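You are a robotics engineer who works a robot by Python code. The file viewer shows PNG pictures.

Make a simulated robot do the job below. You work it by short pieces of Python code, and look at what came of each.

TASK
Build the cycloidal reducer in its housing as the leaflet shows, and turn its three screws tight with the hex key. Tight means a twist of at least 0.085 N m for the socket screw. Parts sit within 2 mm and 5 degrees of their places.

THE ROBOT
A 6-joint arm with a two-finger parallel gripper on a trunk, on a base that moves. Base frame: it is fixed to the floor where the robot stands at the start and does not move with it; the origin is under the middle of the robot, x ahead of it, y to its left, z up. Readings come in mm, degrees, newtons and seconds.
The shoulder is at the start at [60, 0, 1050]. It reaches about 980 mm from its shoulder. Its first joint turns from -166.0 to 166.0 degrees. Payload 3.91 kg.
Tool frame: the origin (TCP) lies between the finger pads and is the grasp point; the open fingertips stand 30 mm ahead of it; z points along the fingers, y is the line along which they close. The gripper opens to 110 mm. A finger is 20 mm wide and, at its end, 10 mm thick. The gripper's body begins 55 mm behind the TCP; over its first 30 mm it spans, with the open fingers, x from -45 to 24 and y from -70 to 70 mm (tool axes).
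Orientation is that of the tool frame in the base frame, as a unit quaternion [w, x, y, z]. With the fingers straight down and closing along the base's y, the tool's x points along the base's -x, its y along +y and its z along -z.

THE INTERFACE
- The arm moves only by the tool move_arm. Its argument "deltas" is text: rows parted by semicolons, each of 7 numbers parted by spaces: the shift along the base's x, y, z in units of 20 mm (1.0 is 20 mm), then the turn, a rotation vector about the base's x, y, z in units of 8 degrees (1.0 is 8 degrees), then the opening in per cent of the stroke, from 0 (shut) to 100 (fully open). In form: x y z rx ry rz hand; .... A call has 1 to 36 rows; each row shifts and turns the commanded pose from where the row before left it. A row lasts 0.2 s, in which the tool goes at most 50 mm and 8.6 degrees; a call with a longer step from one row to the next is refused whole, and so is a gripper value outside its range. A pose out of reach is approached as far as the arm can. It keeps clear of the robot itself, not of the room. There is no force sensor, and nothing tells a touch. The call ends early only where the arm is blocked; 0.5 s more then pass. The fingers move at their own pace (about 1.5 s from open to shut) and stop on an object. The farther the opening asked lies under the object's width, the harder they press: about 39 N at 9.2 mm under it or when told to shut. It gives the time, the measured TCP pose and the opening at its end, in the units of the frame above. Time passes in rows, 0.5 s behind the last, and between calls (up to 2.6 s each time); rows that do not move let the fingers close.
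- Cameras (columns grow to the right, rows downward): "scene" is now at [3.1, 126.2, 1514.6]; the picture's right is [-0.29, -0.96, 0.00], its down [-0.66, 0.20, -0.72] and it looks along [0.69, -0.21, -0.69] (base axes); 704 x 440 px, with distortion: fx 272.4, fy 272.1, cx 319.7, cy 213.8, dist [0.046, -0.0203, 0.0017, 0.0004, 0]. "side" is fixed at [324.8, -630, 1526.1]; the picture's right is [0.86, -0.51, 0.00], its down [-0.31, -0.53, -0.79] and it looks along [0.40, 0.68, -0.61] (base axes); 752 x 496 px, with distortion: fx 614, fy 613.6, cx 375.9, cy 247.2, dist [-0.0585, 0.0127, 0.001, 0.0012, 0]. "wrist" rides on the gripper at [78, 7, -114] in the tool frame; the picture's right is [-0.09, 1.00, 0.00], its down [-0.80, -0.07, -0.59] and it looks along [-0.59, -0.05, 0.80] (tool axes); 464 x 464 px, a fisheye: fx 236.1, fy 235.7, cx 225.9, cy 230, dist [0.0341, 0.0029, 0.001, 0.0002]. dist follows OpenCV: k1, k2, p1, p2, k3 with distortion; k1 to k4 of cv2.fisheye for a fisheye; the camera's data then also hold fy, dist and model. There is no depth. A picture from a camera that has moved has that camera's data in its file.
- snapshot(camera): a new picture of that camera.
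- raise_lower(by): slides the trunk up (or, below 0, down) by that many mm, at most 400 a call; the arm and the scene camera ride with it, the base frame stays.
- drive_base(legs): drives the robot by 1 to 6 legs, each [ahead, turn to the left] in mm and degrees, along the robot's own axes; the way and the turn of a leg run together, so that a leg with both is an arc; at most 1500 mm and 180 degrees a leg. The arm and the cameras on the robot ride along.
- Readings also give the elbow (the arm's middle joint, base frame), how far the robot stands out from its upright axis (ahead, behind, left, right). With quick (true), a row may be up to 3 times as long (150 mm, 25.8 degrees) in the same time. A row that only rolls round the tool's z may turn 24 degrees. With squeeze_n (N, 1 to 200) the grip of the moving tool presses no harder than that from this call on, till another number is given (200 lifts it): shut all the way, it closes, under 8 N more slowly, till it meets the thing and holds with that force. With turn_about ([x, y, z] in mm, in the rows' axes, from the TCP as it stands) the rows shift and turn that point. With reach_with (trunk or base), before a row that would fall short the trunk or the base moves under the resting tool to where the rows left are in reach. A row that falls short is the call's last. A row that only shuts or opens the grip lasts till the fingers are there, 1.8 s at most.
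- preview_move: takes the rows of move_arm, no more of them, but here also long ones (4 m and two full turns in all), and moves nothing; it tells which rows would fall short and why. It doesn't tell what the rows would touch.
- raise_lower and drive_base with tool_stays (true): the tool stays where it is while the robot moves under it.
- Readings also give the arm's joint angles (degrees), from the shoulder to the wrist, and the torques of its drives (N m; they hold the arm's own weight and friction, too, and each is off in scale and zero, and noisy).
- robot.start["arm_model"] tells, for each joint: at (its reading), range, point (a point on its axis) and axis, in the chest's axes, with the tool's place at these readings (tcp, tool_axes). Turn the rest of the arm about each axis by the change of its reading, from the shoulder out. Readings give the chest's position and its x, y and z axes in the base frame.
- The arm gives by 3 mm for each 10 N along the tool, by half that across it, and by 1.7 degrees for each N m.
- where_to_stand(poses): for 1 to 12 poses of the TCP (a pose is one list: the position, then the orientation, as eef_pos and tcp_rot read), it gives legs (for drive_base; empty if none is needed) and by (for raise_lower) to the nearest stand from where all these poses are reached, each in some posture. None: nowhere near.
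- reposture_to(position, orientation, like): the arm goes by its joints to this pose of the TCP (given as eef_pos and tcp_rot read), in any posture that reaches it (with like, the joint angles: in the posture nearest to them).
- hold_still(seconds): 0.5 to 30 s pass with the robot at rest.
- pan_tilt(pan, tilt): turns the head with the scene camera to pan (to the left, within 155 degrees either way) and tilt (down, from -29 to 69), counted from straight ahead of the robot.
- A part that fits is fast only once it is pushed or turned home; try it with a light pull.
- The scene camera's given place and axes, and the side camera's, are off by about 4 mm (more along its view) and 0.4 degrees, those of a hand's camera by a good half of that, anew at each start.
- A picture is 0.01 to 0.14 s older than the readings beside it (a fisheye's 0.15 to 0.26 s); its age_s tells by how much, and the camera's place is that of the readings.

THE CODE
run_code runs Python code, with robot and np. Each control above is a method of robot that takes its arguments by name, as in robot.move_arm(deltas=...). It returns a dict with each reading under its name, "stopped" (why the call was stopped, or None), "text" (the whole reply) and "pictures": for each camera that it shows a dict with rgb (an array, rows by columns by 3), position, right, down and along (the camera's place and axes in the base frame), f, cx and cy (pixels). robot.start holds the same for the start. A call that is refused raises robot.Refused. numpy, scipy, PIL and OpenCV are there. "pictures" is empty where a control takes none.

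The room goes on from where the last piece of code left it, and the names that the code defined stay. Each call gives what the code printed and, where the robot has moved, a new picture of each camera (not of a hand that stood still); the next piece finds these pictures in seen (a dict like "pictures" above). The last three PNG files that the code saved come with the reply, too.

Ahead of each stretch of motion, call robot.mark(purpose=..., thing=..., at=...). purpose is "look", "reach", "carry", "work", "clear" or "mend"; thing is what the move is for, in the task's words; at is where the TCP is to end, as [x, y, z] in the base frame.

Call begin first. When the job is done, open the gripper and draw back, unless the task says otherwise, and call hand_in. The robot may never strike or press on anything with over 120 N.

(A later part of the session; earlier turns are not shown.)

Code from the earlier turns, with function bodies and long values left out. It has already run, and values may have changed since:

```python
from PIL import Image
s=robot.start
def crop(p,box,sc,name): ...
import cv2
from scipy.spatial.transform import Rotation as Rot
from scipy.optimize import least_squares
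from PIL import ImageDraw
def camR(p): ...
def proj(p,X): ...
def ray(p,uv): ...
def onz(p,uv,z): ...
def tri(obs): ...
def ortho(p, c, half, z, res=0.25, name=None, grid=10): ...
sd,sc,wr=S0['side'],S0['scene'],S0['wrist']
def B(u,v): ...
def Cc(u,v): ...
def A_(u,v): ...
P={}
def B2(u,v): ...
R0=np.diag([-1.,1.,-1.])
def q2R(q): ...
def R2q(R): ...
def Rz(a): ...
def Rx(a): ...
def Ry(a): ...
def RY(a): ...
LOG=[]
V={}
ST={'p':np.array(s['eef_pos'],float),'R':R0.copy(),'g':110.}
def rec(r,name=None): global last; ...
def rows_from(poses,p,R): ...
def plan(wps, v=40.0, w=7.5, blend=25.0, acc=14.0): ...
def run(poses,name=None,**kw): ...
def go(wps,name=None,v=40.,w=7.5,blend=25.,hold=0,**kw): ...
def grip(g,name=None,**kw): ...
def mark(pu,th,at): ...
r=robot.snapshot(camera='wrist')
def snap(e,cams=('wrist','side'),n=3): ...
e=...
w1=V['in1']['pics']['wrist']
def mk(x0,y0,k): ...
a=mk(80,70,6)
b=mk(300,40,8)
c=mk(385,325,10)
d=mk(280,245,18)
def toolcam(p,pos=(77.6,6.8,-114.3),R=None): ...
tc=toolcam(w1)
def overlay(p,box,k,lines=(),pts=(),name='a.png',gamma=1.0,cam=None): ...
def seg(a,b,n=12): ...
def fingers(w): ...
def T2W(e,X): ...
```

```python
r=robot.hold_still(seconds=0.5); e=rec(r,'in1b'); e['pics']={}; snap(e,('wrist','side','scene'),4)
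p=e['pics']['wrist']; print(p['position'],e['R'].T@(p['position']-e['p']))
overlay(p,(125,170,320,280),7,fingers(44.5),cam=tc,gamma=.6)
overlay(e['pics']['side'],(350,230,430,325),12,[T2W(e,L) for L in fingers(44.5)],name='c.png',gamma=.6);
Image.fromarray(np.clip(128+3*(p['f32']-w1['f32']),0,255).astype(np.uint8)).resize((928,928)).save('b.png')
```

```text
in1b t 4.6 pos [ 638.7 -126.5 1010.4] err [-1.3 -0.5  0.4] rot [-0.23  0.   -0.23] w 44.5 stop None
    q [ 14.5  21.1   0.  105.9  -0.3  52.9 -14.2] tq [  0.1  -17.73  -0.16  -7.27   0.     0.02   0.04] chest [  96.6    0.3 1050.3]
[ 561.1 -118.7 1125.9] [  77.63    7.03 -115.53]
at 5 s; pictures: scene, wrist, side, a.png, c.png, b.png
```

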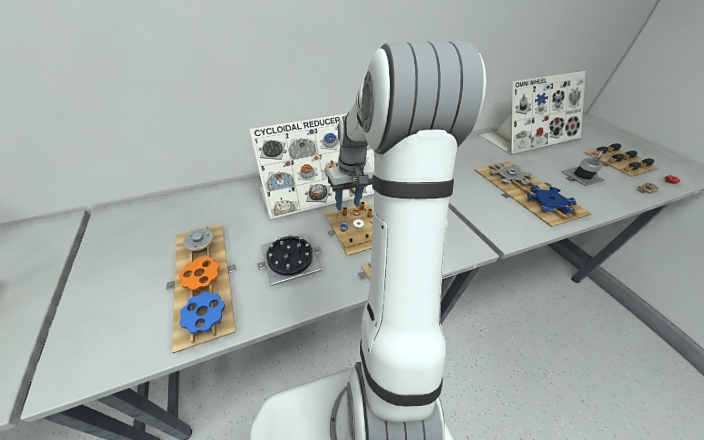

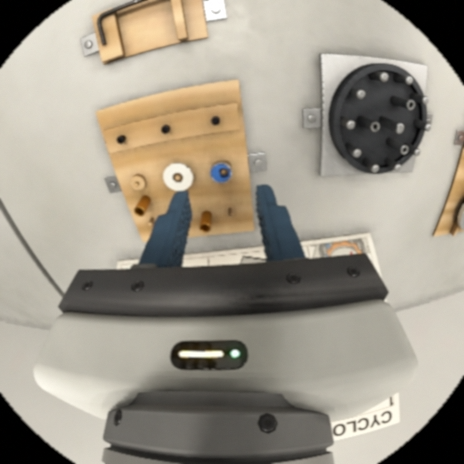

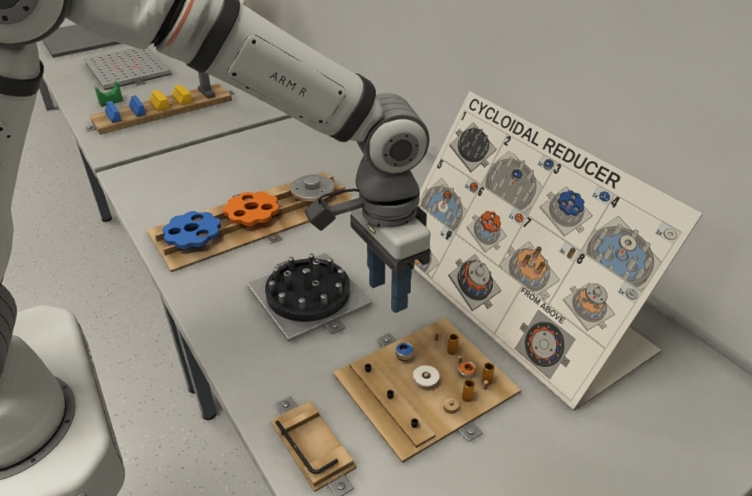

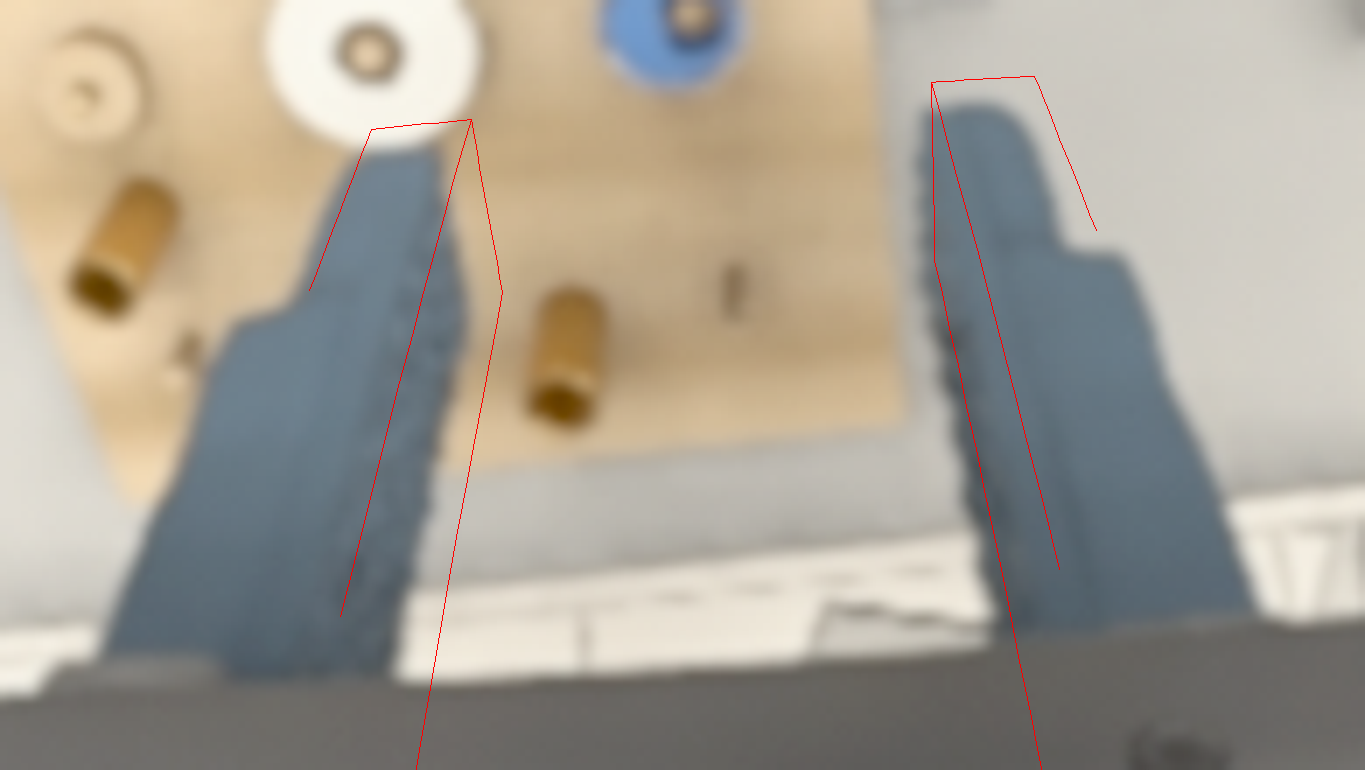

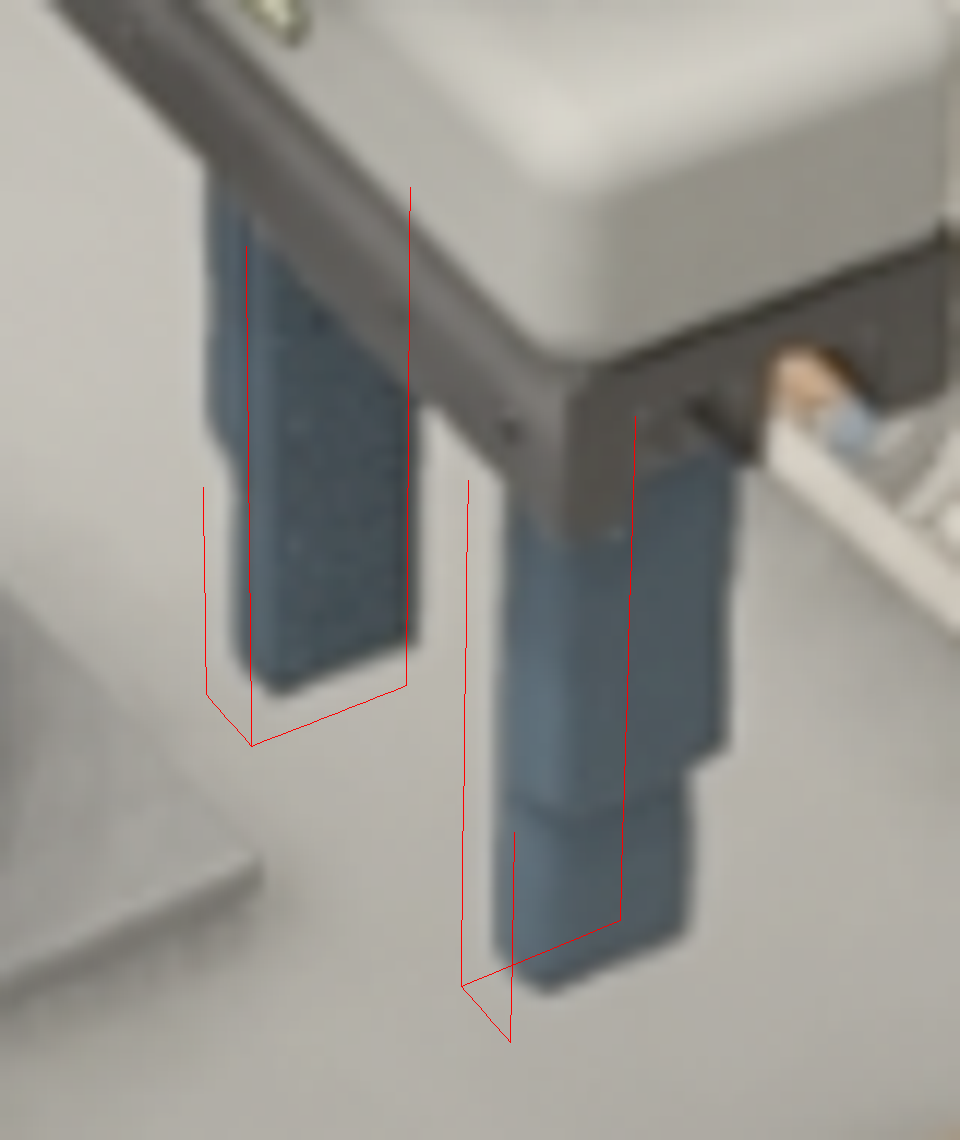

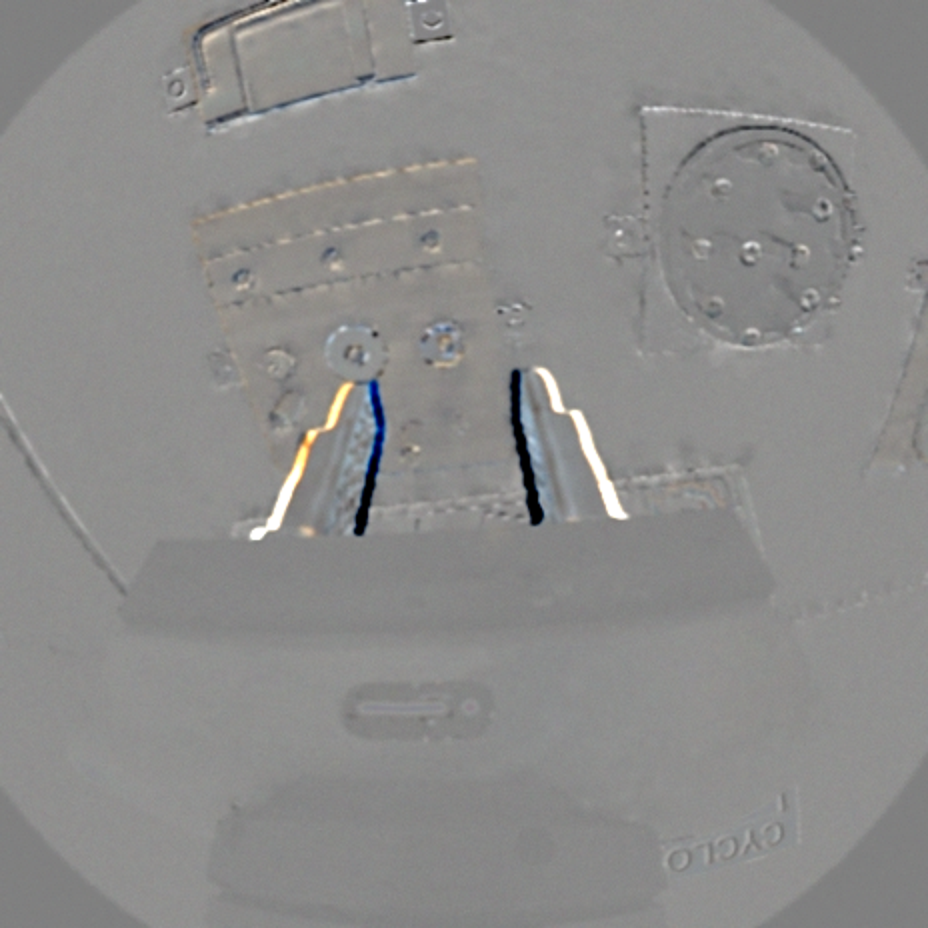

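```python
from scipy.ndimage import map_coordinates, gaussian_filter1d
def img(p): return p['f32'] if 'f32' in p else p['rgb'].astype(np.float32)
def edges(p,cam,X,Tn,rng=2.5,minc=6.,pol=None):
    # X: 3D points, Tn: 3D tangents. returns uv, normal, strength, ok
    uv=proj(cam,X); t=proj(cam,X+Tn*0.05)-uv; t/=np.linalg.norm(t,axis=1)[:,None]+1e-12
    n=np.stack([t[:,1],-t[:,0]],1)
    st=0.125; ss=np.arange(-rng-1,rng+1+1e-6,st)
    if 'spl' not in p:
        from scipy.ndimage import spline_filter
        p['spl']=[spline_filter(img(p)[...,c].astype(float)) for c in range(3)]
    prof=0
    for o in (-.6,0,.6):
        S=uv[:,None,:]+ss[None,:,None]*n[:,None,:]+o*t[:,None,:]
        prof=prof+np.stack([map_coordinates(p['spl'][c],[S[...,1],S[...,0]],order=3,prefilter=False,mode='nearest') for c in range(3)],-1)/3
    g=gaussian_filter1d(prof,0.4/st,axis=1,order=1,mode='nearest')/st
    m=np.linalg.norm(g,axis=2)/np.sqrt(3) if pol is None else g@np.array(pol,float)
    k0=int(1/st); mm=m[:,k0:-k0]; i=mm.argmax(1); ok=(i>0)&(i<mm.shape[1]-1); i=i+k0; a=np.arange(len(i))
    y0,y1,y2=m[a,i-1],m[a,i],m[a,i+1]; off=ss[i]+st*np.clip(.5*(y0-y2)/(y0-2*y1+y2-1e-12),-1,1)
    H,W=p['rgb'].shape[:2]
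    ok&=(y1>minc)&(uv[:,0]>3)&(uv[:,0]<W-4)&(uv[:,1]>3)&(uv[:,1]<H-4)
    return uv+off[:,None]*n,n,y1,ok
def tang(L):
    t=np.gradient(L,axis=0); return t/np.linalg.norm(t,axis=1)[:,None]
M0=camR(toolcam(w1)); C0=np.array([77.6,6.8,-114.3])
def hecam(p,h): return toolcam(p,C0+h[:3],M0@Rot.from_rotvec(h[3:6],degrees=True).as_matrix().T)
def fing_model(w,x):
    # x: pad inset, thickness offset
    L=[]
    for sg in (-1,1):
        y=sg*(w/2+x[0])
        L+=[seg((-10,y,-25),(-10,y,24),14),seg((7,y,30),(-7,y,30),6),seg((10,y+sg*2,30),(10,y+sg*6,30),4),seg((10,sg*(w/2+10+x[1]),4),(10,sg*(w/2+10+x[1]),20),6)]
    return L
FV=[(V['start']['pics']['wrist'],110.),(V['in1b']['pics']['wrist'],44.5)]
x=np.array([0,2.2,0,0,0,0,0,0.]); x[0]=1.5;x[2]=1
for it in range(4):
    obs=[]
    for p,w in FV:
        Ls=fing_model(w,x[6:]); obs.append(edges(p,hecam(p,x),np.vstack(Ls),np.vstack([tang(L) for L in Ls]),rng=3.5 if it==0 else 2))
    def res(x):
        r=[]
        for (p,w),(uv,n,st,ok) in zip(FV,obs):
            r.append((((proj(hecam(p,x),np.vstack(fing_model(w,x[6:])))-uv)*n).sum(1)*ok)/.25)
        return np.r_[np.concatenate(r),x[:3]/2.5,x[3:6]/.25,x[6]/.5,x[7]/1]
    o=least_squares(res,x,loss='soft_l1'); x=o.x; print(x,np.sqrt(np.mean(o.fun**2)))
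print(o.fun.round(1))
HE=x[:6].copy()
for (p,w),ob,nm,bx,k in zip(FV,obs,'ba',[(70,170,385,280),(125,170,320,280)],(4.5,7)):
    overlay(p,bx,k,fingers(w),ob[0][ob[3]],cam=hecam(p,x),gamma=.6,name=nm+'.png')
```

```text
[-0.56  2.33  1.82  0.11  0.66 -0.16  0.84 -0.34] 2.315092120931127
[-0.51  2.29  1.81  0.1   0.64 -0.16  0.85 -0.33] 1.5704107026748797
[-0.51  2.29  1.8   0.1   0.64 -0.16  0.85 -0.33] 1.5699280429699671
[-0.51  2.29  1.8   0.1   0.64 -0.16  0.85 -0.33] 1.5699219108442166
[-0.  -0.7  0.5  1.3 -0.6 -0.5 -0.4 -0.5 -0.8 -0.9 -1.2 -1.1 -1.8 -2.5 -0.2 -0.3  0.1 -0.8 -1.1 -0.6 -1.6 -0.8 -0.1 -1.1  5.1  5.4  2.9  2.1  1.3  1.1  0.
  0.7  0.6  1.   0.9  0.5  0.8  1.1  1.3  1.4  2.   2.1  1.8  1.9 -0.5  0.6  0.1 -0.6  0.5 -0.4  0.9  0.6  0.4  1.4 -4.3 -3.6 -1.9 -0.7 -0.5 -0.6  0.   1.3
  0.7 -0.7  0.7 -0.2  1.  -0.5 -0.8 -0.8 -0.5  0.4 -0.8 -0.2 -0.6  0.6  0.1 -0.9 -0.1 -0.3  2.2  0.6  0.5  0.7  0.1  0.7 -0.7 -1.  -1.1 -0.8 -0.  -3.8  0.1
 -2.9  0.3 -2.3 -1.6 -0.3 -1.6  0.6 -1.9 -0.1 -0.9 -1.6 -0.3  3.7  1.1  2.9  1.9  1.4  1.5  0.3 -0.2  0.2  0.6  1.9  3.2  3.5  3.6  3.9 -0.2  0.9  0.7  0.4
  2.6 -0.7  1.7 -0.3]
at 5 s; pictures: b.png, a.png
```

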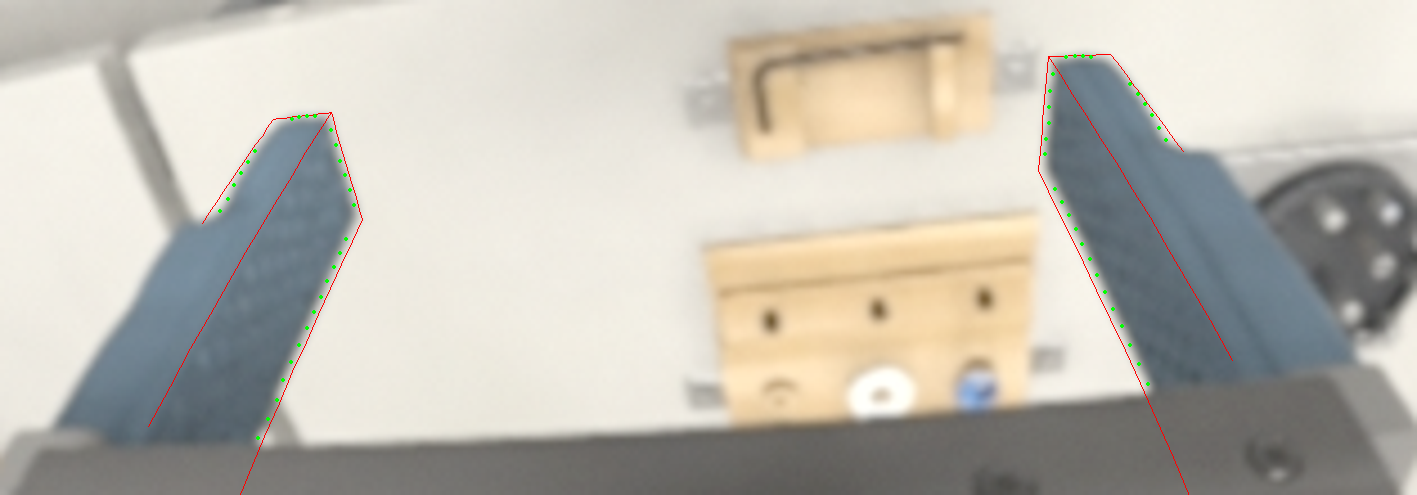

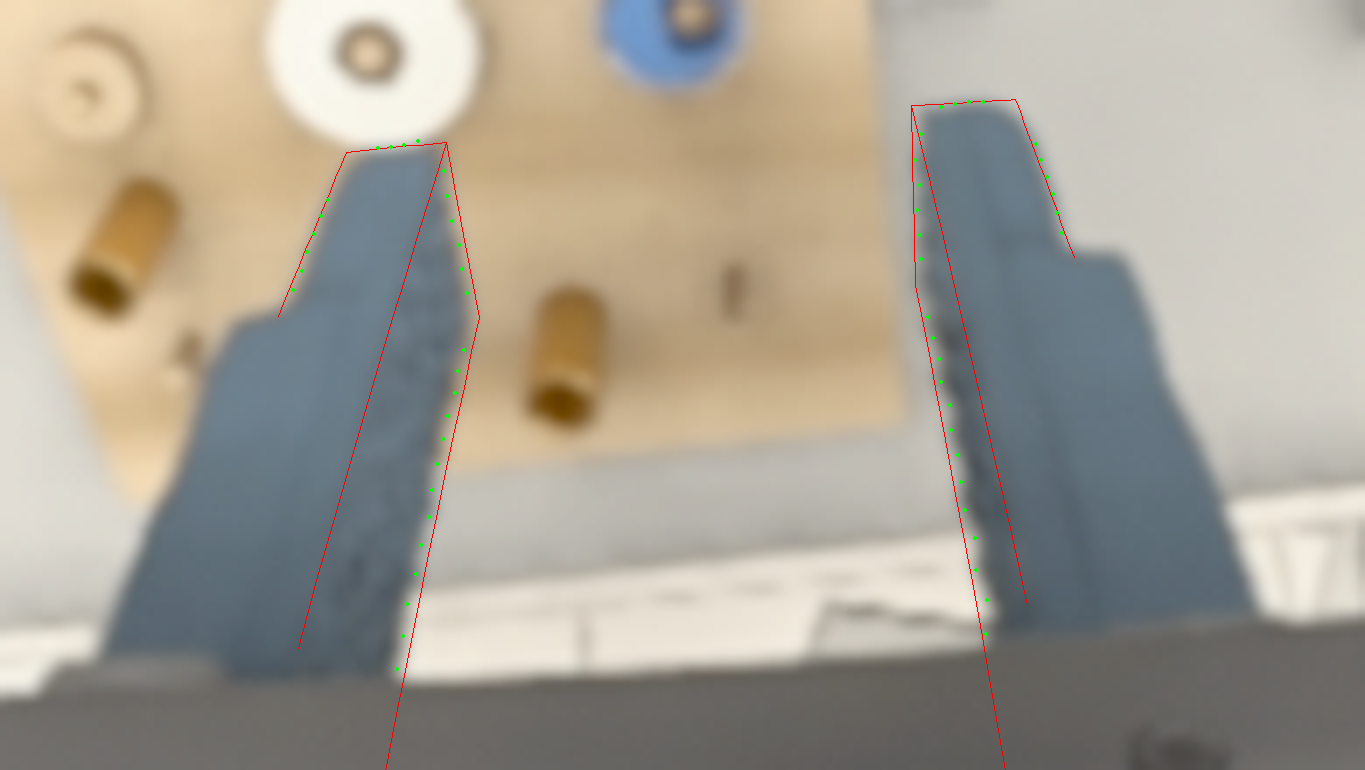

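```python
def img(p):
    a=p['f32'] if 'f32' in p else p['rgb'].astype(np.float32)
    return 255*(a/255.)**2.2
for e in LOG:
    for p in e['pics'].values(): p.pop('spl',None)
def pert(p,d):
    q={k:v for k,v in p.items()}; q['position']=p['position']+d[:3]
    q['right'],q['down'],q['along']=camR(p)@Rot.from_rotvec(d[3:6],degrees=True).as_matrix().T; return q
def wcam(e,h=None,d=np.zeros(6),pose=None):
    h=HE if h is None else h
    p=e['pics']['wrist']; t=hecam(p,h)
    tp,tR=pose if pose is not None else tpose(e)
    R=Rot.from_rotvec(d[3:6],degrees=True).as_matrix()@tR
    t['position']=tp+d[:3]+R@t['position']; t['right'],t['down'],t['along']=np.array([t['right'],t['down'],t['along']])@R.T
    return t
def tpose(e):
    # mean of the two readings (tcp, camera)
    p=e['pics']['wrist']; Rc=camR(p).T@M0
    R=Rot.from_matrix([Rc,Rc,e['R']]).mean().as_matrix()
    return (e['p']+p['position']-R@C0)/2,R
E1=V['in1b']; E0=V['start']
a=mk(80,70,6); b=mk(300,40,8); c=mk(385,325,10); d=mk(280,245,18); w0=mk(200,140,5)
OB={'becc':dict(w1=a(848,619),sd=c(197,238),sc=Cc(922,583),w0=w0(436,584)),
'washer':dict(w1=a(589,645),sd=c(413,502),sc=Cc(991,573),w0=w0(329,590)),
'shaft':dict(w1=b(797,709),sd=d(473,462),sc=Cc(661,670)),
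'pinB':dict(w1=b(601,697),sd=d(638,686),sc=Cc(708,663)),
'pinA':dict(w1=b(886,521),sd=d(133,508),sc=Cc(648,708),w0=w0(886,443)),
'pinC':dict(w1=b(835,880),sd=d(652,301)),
'bush1':dict(w1=a(752,947),sd=c(687,118),sc=Cc(929,505)),
'nl':dict(w1=a(952,61),sd=B(375,571),sc=Cc(932,709),w0=w0(505,385)),
'nr':dict(w1=a(101,254),sd=B(652,922),sc=Cc(1163,651),w0=w0(131,424)),
'fl':dict(w1=a(1046,964),sd=B(818,351),sc=Cc(835,531)),
'pnl':dict(w1=b(1016,208),sd=B(31,217),sc=Cc(577,832),w0=w0(962,296)),
'pnr':dict(w1=b(168,115),sd=B(195,432),sc=Cc(811,771)),
'pfr':dict(w1=b(168,1090),sd=B(527,287)),
'odisc':dict(sd=B2(507,278),sc=Cc(251,778),w0=w0(1184,438)),
'bdisc':dict(sd=B2(209,381),sc=Cc(263,939),w0=w0(1250,253)),
'keyend':dict(sd=B(149,768),sc=Cc(1063,806),w0=w0(422,191)),
'keyshort':dict(sd=B(388,921),sc=Cc(1167,727),w0=w0(202,297)),
}
names=list(OB); sf=mk(350,230,12)
FO=[((10,22.25,30),sf(276,697)),((-10,22.25,30),sf(418,643)),((10,-32.25,29),sf(547,997)),((-10,-32.25,29),sf(690,935))]
def cams(x):
    h=x[:6]; return dict(w0=wcam(E0,h,x[18:24]),w1=wcam(E1,h,x[24:30]),sd=pert(sd,x[6:12]),sc=pert(sc,x[12:18]))
x0=np.r_[HE,np.zeros(24),0,0,np.concatenate([tri([(dict(sd=sd,sc=sc,w1=w1,w0=wr)[k],uv) for k,uv in OB[n].items()])[0] for n in names])]
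for it in range(2):
    obs=[]
    for p,w in FV:
        Ls=fing_model(w,x0[30:32]); obs.append(edges(p,hecam(p,x0),np.vstack(Ls),np.vstack([tang(L) for L in Ls]),rng=2))
    def res(x):
        cs=cams(x); r=[x[:3]/2.5,x[3:6]/.25,x[6:9]/4,x[9:12]/.4,x[12:15]/4,x[15:18]/.4,x[18:21]/.5,x[21:24]/.1,x[24:27]/.5,x[27:30]/.1,x[30:32]/.5]
        for i,n in enumerate(names):
            for k,uv in OB[n].items(): r.append((proj(cs[k],x[32+3*i:35+3*i])[0]-uv)/.35)
        tp,tR=tpose(E1)
        for X,uv in FO: r.append((proj(cs['sd'],tp+x[24:27]+tR@np.array(X))[0]-uv)/.5)
        for (p,w),(uv,n,st,ok) in zip(FV,obs):
            r.append((((proj(hecam(p,x),np.vstack(fing_model(w,x[30:32])))-uv)*n).sum(1)*ok)/.6)
        return np.concatenate(r)
    o=least_squares(res,x0,loss='soft_l1'); x0=o.x
cov=np.linalg.inv(o.jac.T@o.jac); sg=np.sqrt(np.diag(cov))
print(x0[:30].reshape(5,6),x0[30:32],np.sqrt(np.mean(o.fun**2)))
for i,n in enumerate(names): P[n]=x0[32+3*i:35+3*i]; print(n,P[n],sg[32+3*i:35+3*i])
HE=x0[:6].copy(); SDd=x0[6:12].copy(); SCd=x0[12:18].copy()
```

```text
[[ 1.03  2.4   2.37  0.1  -0.05 -0.11]
 [-0.03  0.76 -0.51 -0.22  0.22  0.1 ]
 [-1.46 -2.51  0.55 -0.22  0.03 -0.22]
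 [ 0.13  0.08  0.05  0.05 -0.05 -0.07]
 [-0.11 -0.06 -0.05 -0.03  0.01  0.06]] [0.57 0.  ] 0.6418397211660978
becc [ 664.17 -133.04  871.27] [0.93 0.7  1.27]
washer [ 666.47 -185.25  865.9 ] [0.91 0.7  1.22]
shaft [605.16  63.03 900.4 ] [0.91 1.35 1.55]
pinB [606.64  33.05 896.43] [0.93 1.23 1.55]
pinA [578.32  76.53 896.83] [0.87 1.27 1.42]
pinC [630.08  78.53 897.3 ] [1.61 3.65 3.85]
bush1 [ 729.91 -159.45  884.44] [1.08 0.74 1.3 ]
nl [ 563.45 -105.28  851.78] [0.79 0.72 1.29]
nr [ 572.02 -274.22  851.89] [0.86 0.76 1.21]
fl [762.32 -96.1  852.71] [1.37 0.9  1.7 ]
pnl [527.35 132.65 854.2 ] [0.97 1.58 1.82]
pnr [535.11 -15.57 855.82] [0.81 0.99 1.51]
pfr [683.37  -6.94 852.3 ] [1.32 1.39 2.21]
odisc [607.43 311.34 878.99] [1.59 2.23 2.2 ]
bdisc [489.89 303.79 879.15] [1.36 2.23 2.2 ]
keyend [ 458.6  -150.82  864.24] [0.92 0.98 1.57]
keyshort [ 498.74 -239.63  864.84] [0.94 0.84 1.63]
at 5 s; pictures: none, as the robot has not moved
```

```python
def go(wps,name=None,v=40.,w=7.5,blend=25.,hold=None,cams=('wrist','side'),**kw):
    wps=[tuple(x) for x in wps]
    ps=plan(wps,v,w,blend)
    # the opening changes in one step at the start of its leg
    gs=[ST['g']]+[x[2] for x in wps if len(x)>2 and x[2] is not None]; out=[]; k=0
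    for p_,R_,g_ in ps:
        while k+1<len(gs) and (abs(gs[k+1]-gs[k])<1e-9 or (g_-gs[k])*(gs[k+1]-gs[k])>1e-6) : 
            k+=1
            if abs(gs[k]-gs[k-1])>1e-9: break
        out.append((p_,R_,gs[k]))
    out[-1]=(out[-1][0],out[-1][1],gs[-1])
    if hold is None: hold=2 if name else 0
    out+=[out[-1]]*hold
    e=run(out,name,**kw)
    if name: e['pics']={}; snap(e,cams,4)
    return e
mark('reach','blue eccentric',(664,-133,892))
e=go([((664,-133,945),RY(93),36)],'be1')
p=e['pics']['wrist']; print(e['R'].T@(p['position']-e['p']))
crop(p,(90,40,370,270),4.8,'a.png')
```

```text
be1 t 8.1 pos [ 664.2 -132.   945.4] err [0.2 1.  0.4] rot [-0.16 -0.    0.08] w 36.5 stop None
    q [  14.5   29.7    0.   104.1   -0.1   46.2 -107.4] tq [  0.11 -19.76  -0.21  -6.49   0.03  -0.09   0.07] chest [  96.6    0.3 1050.3]
[  78.2     8.   -113.68]
at 8 s; pictures: scene, wrist, side, a.png
```

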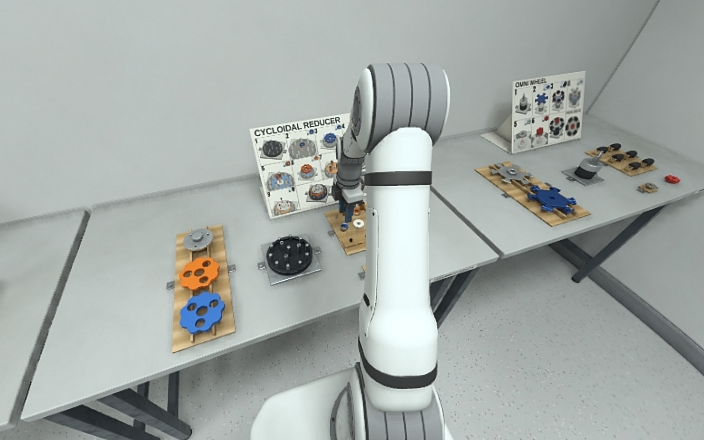

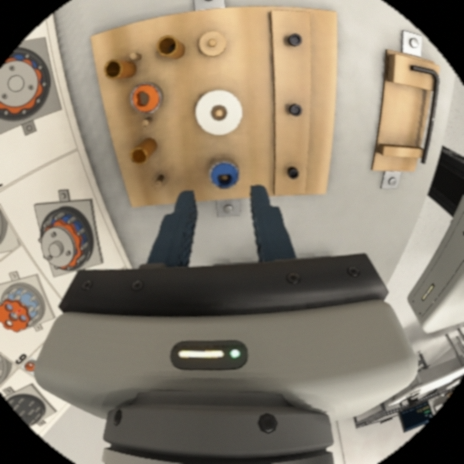

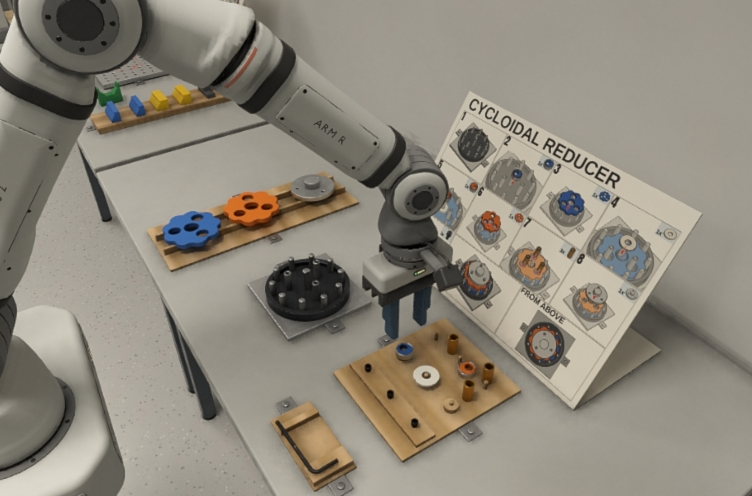

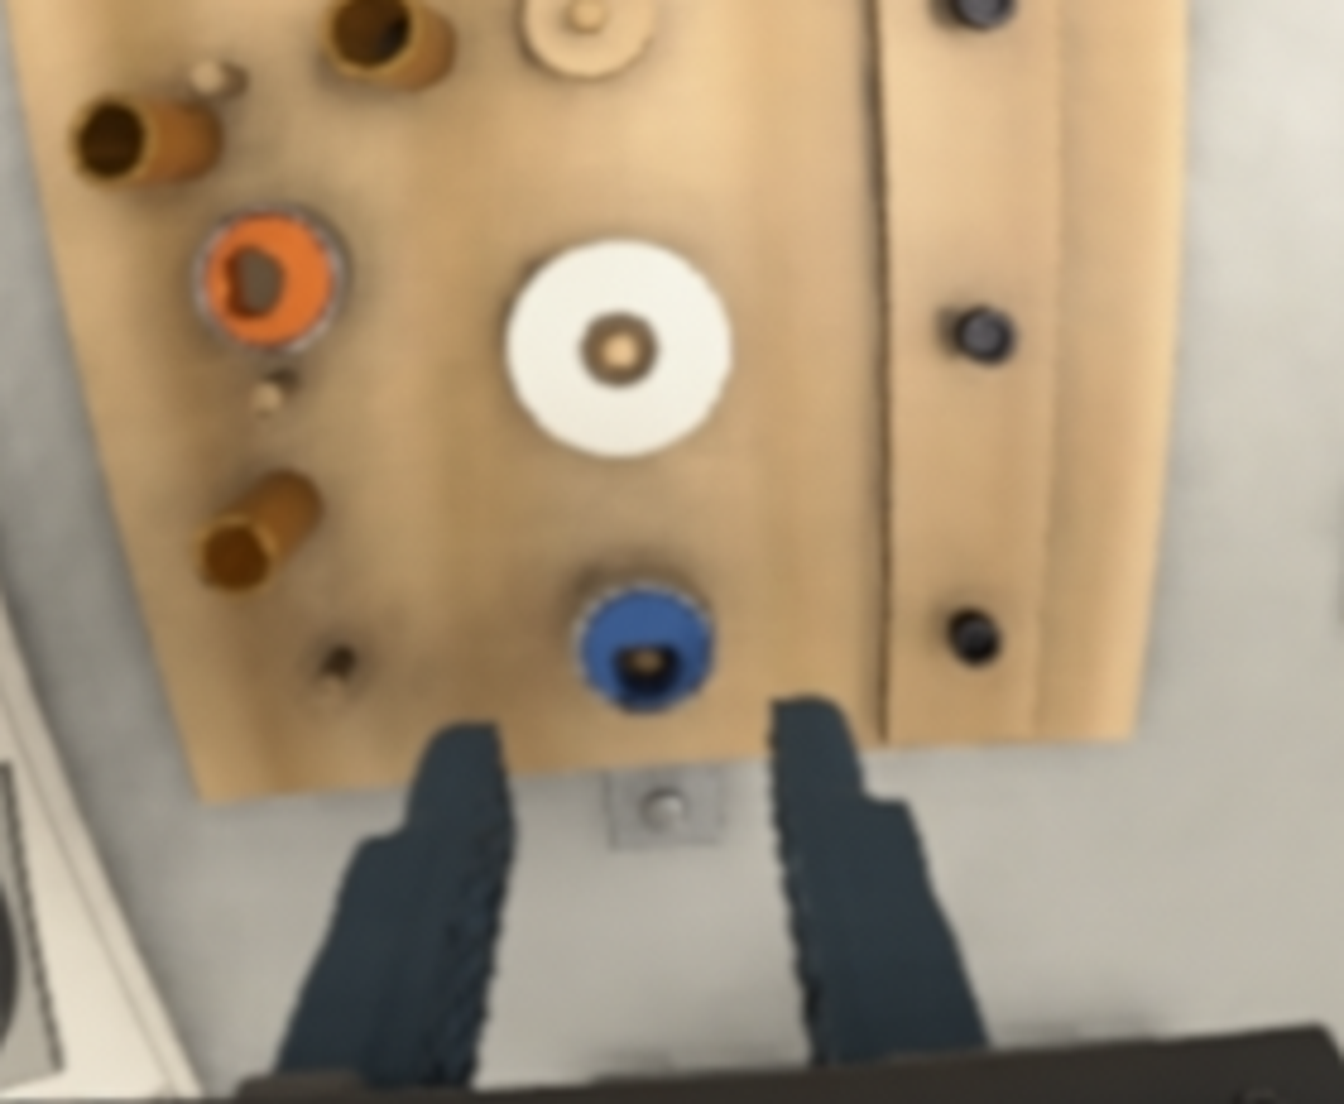

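```python
e=V['be1']; cm=wcam(e); cm['rgb']=e['pics']['wrist']['rgb']
def gam(a,g): return (255*(a/255.)**g).astype(np.uint8)
ims=[ortho(cm,(664,-133),22,871,0.075),ortho(cm,(726,-203),22,863,0.075),ortho(cm,(606,-188),11,869,0.0375),ortho(cm,(666,-185),22,866,0.075)]
ims=[gam(i[:586,:586],.7) for i in ims]
Image.fromarray(np.vstack([np.hstack(ims[:2]),np.hstack(ims[2:])])).save('a.png')
o_=P['leaf_tl']+[-6,-7,4]; ex=P['leaf_tr']-P['leaf_tl']; ey=P['leaf_bl']-P['leaf_tl']
W,H=1500,int(1500*np.linalg.norm(ey)/np.linalg.norm(ex))
u,v=np.meshgrid(np.linspace(0,1,W),np.linspace(0,1,H))
X=o_+u[...,None]*ex+v[...,None]*ey
uv=proj(cm,X.reshape(-1,3)).reshape(H,W,2).astype(np.float32)
Image.fromarray(cv2.remap(cm['rgb'],uv[...,0],uv[...,1],cv2.INTER_CUBIC)).save('b.png')
Image.fromarray(gam(ortho(cm,(490,-195),70,865,0.14),.7)).save('c.png')
```

```text
at 8 s; pictures: a.png, b.png, c.png
```

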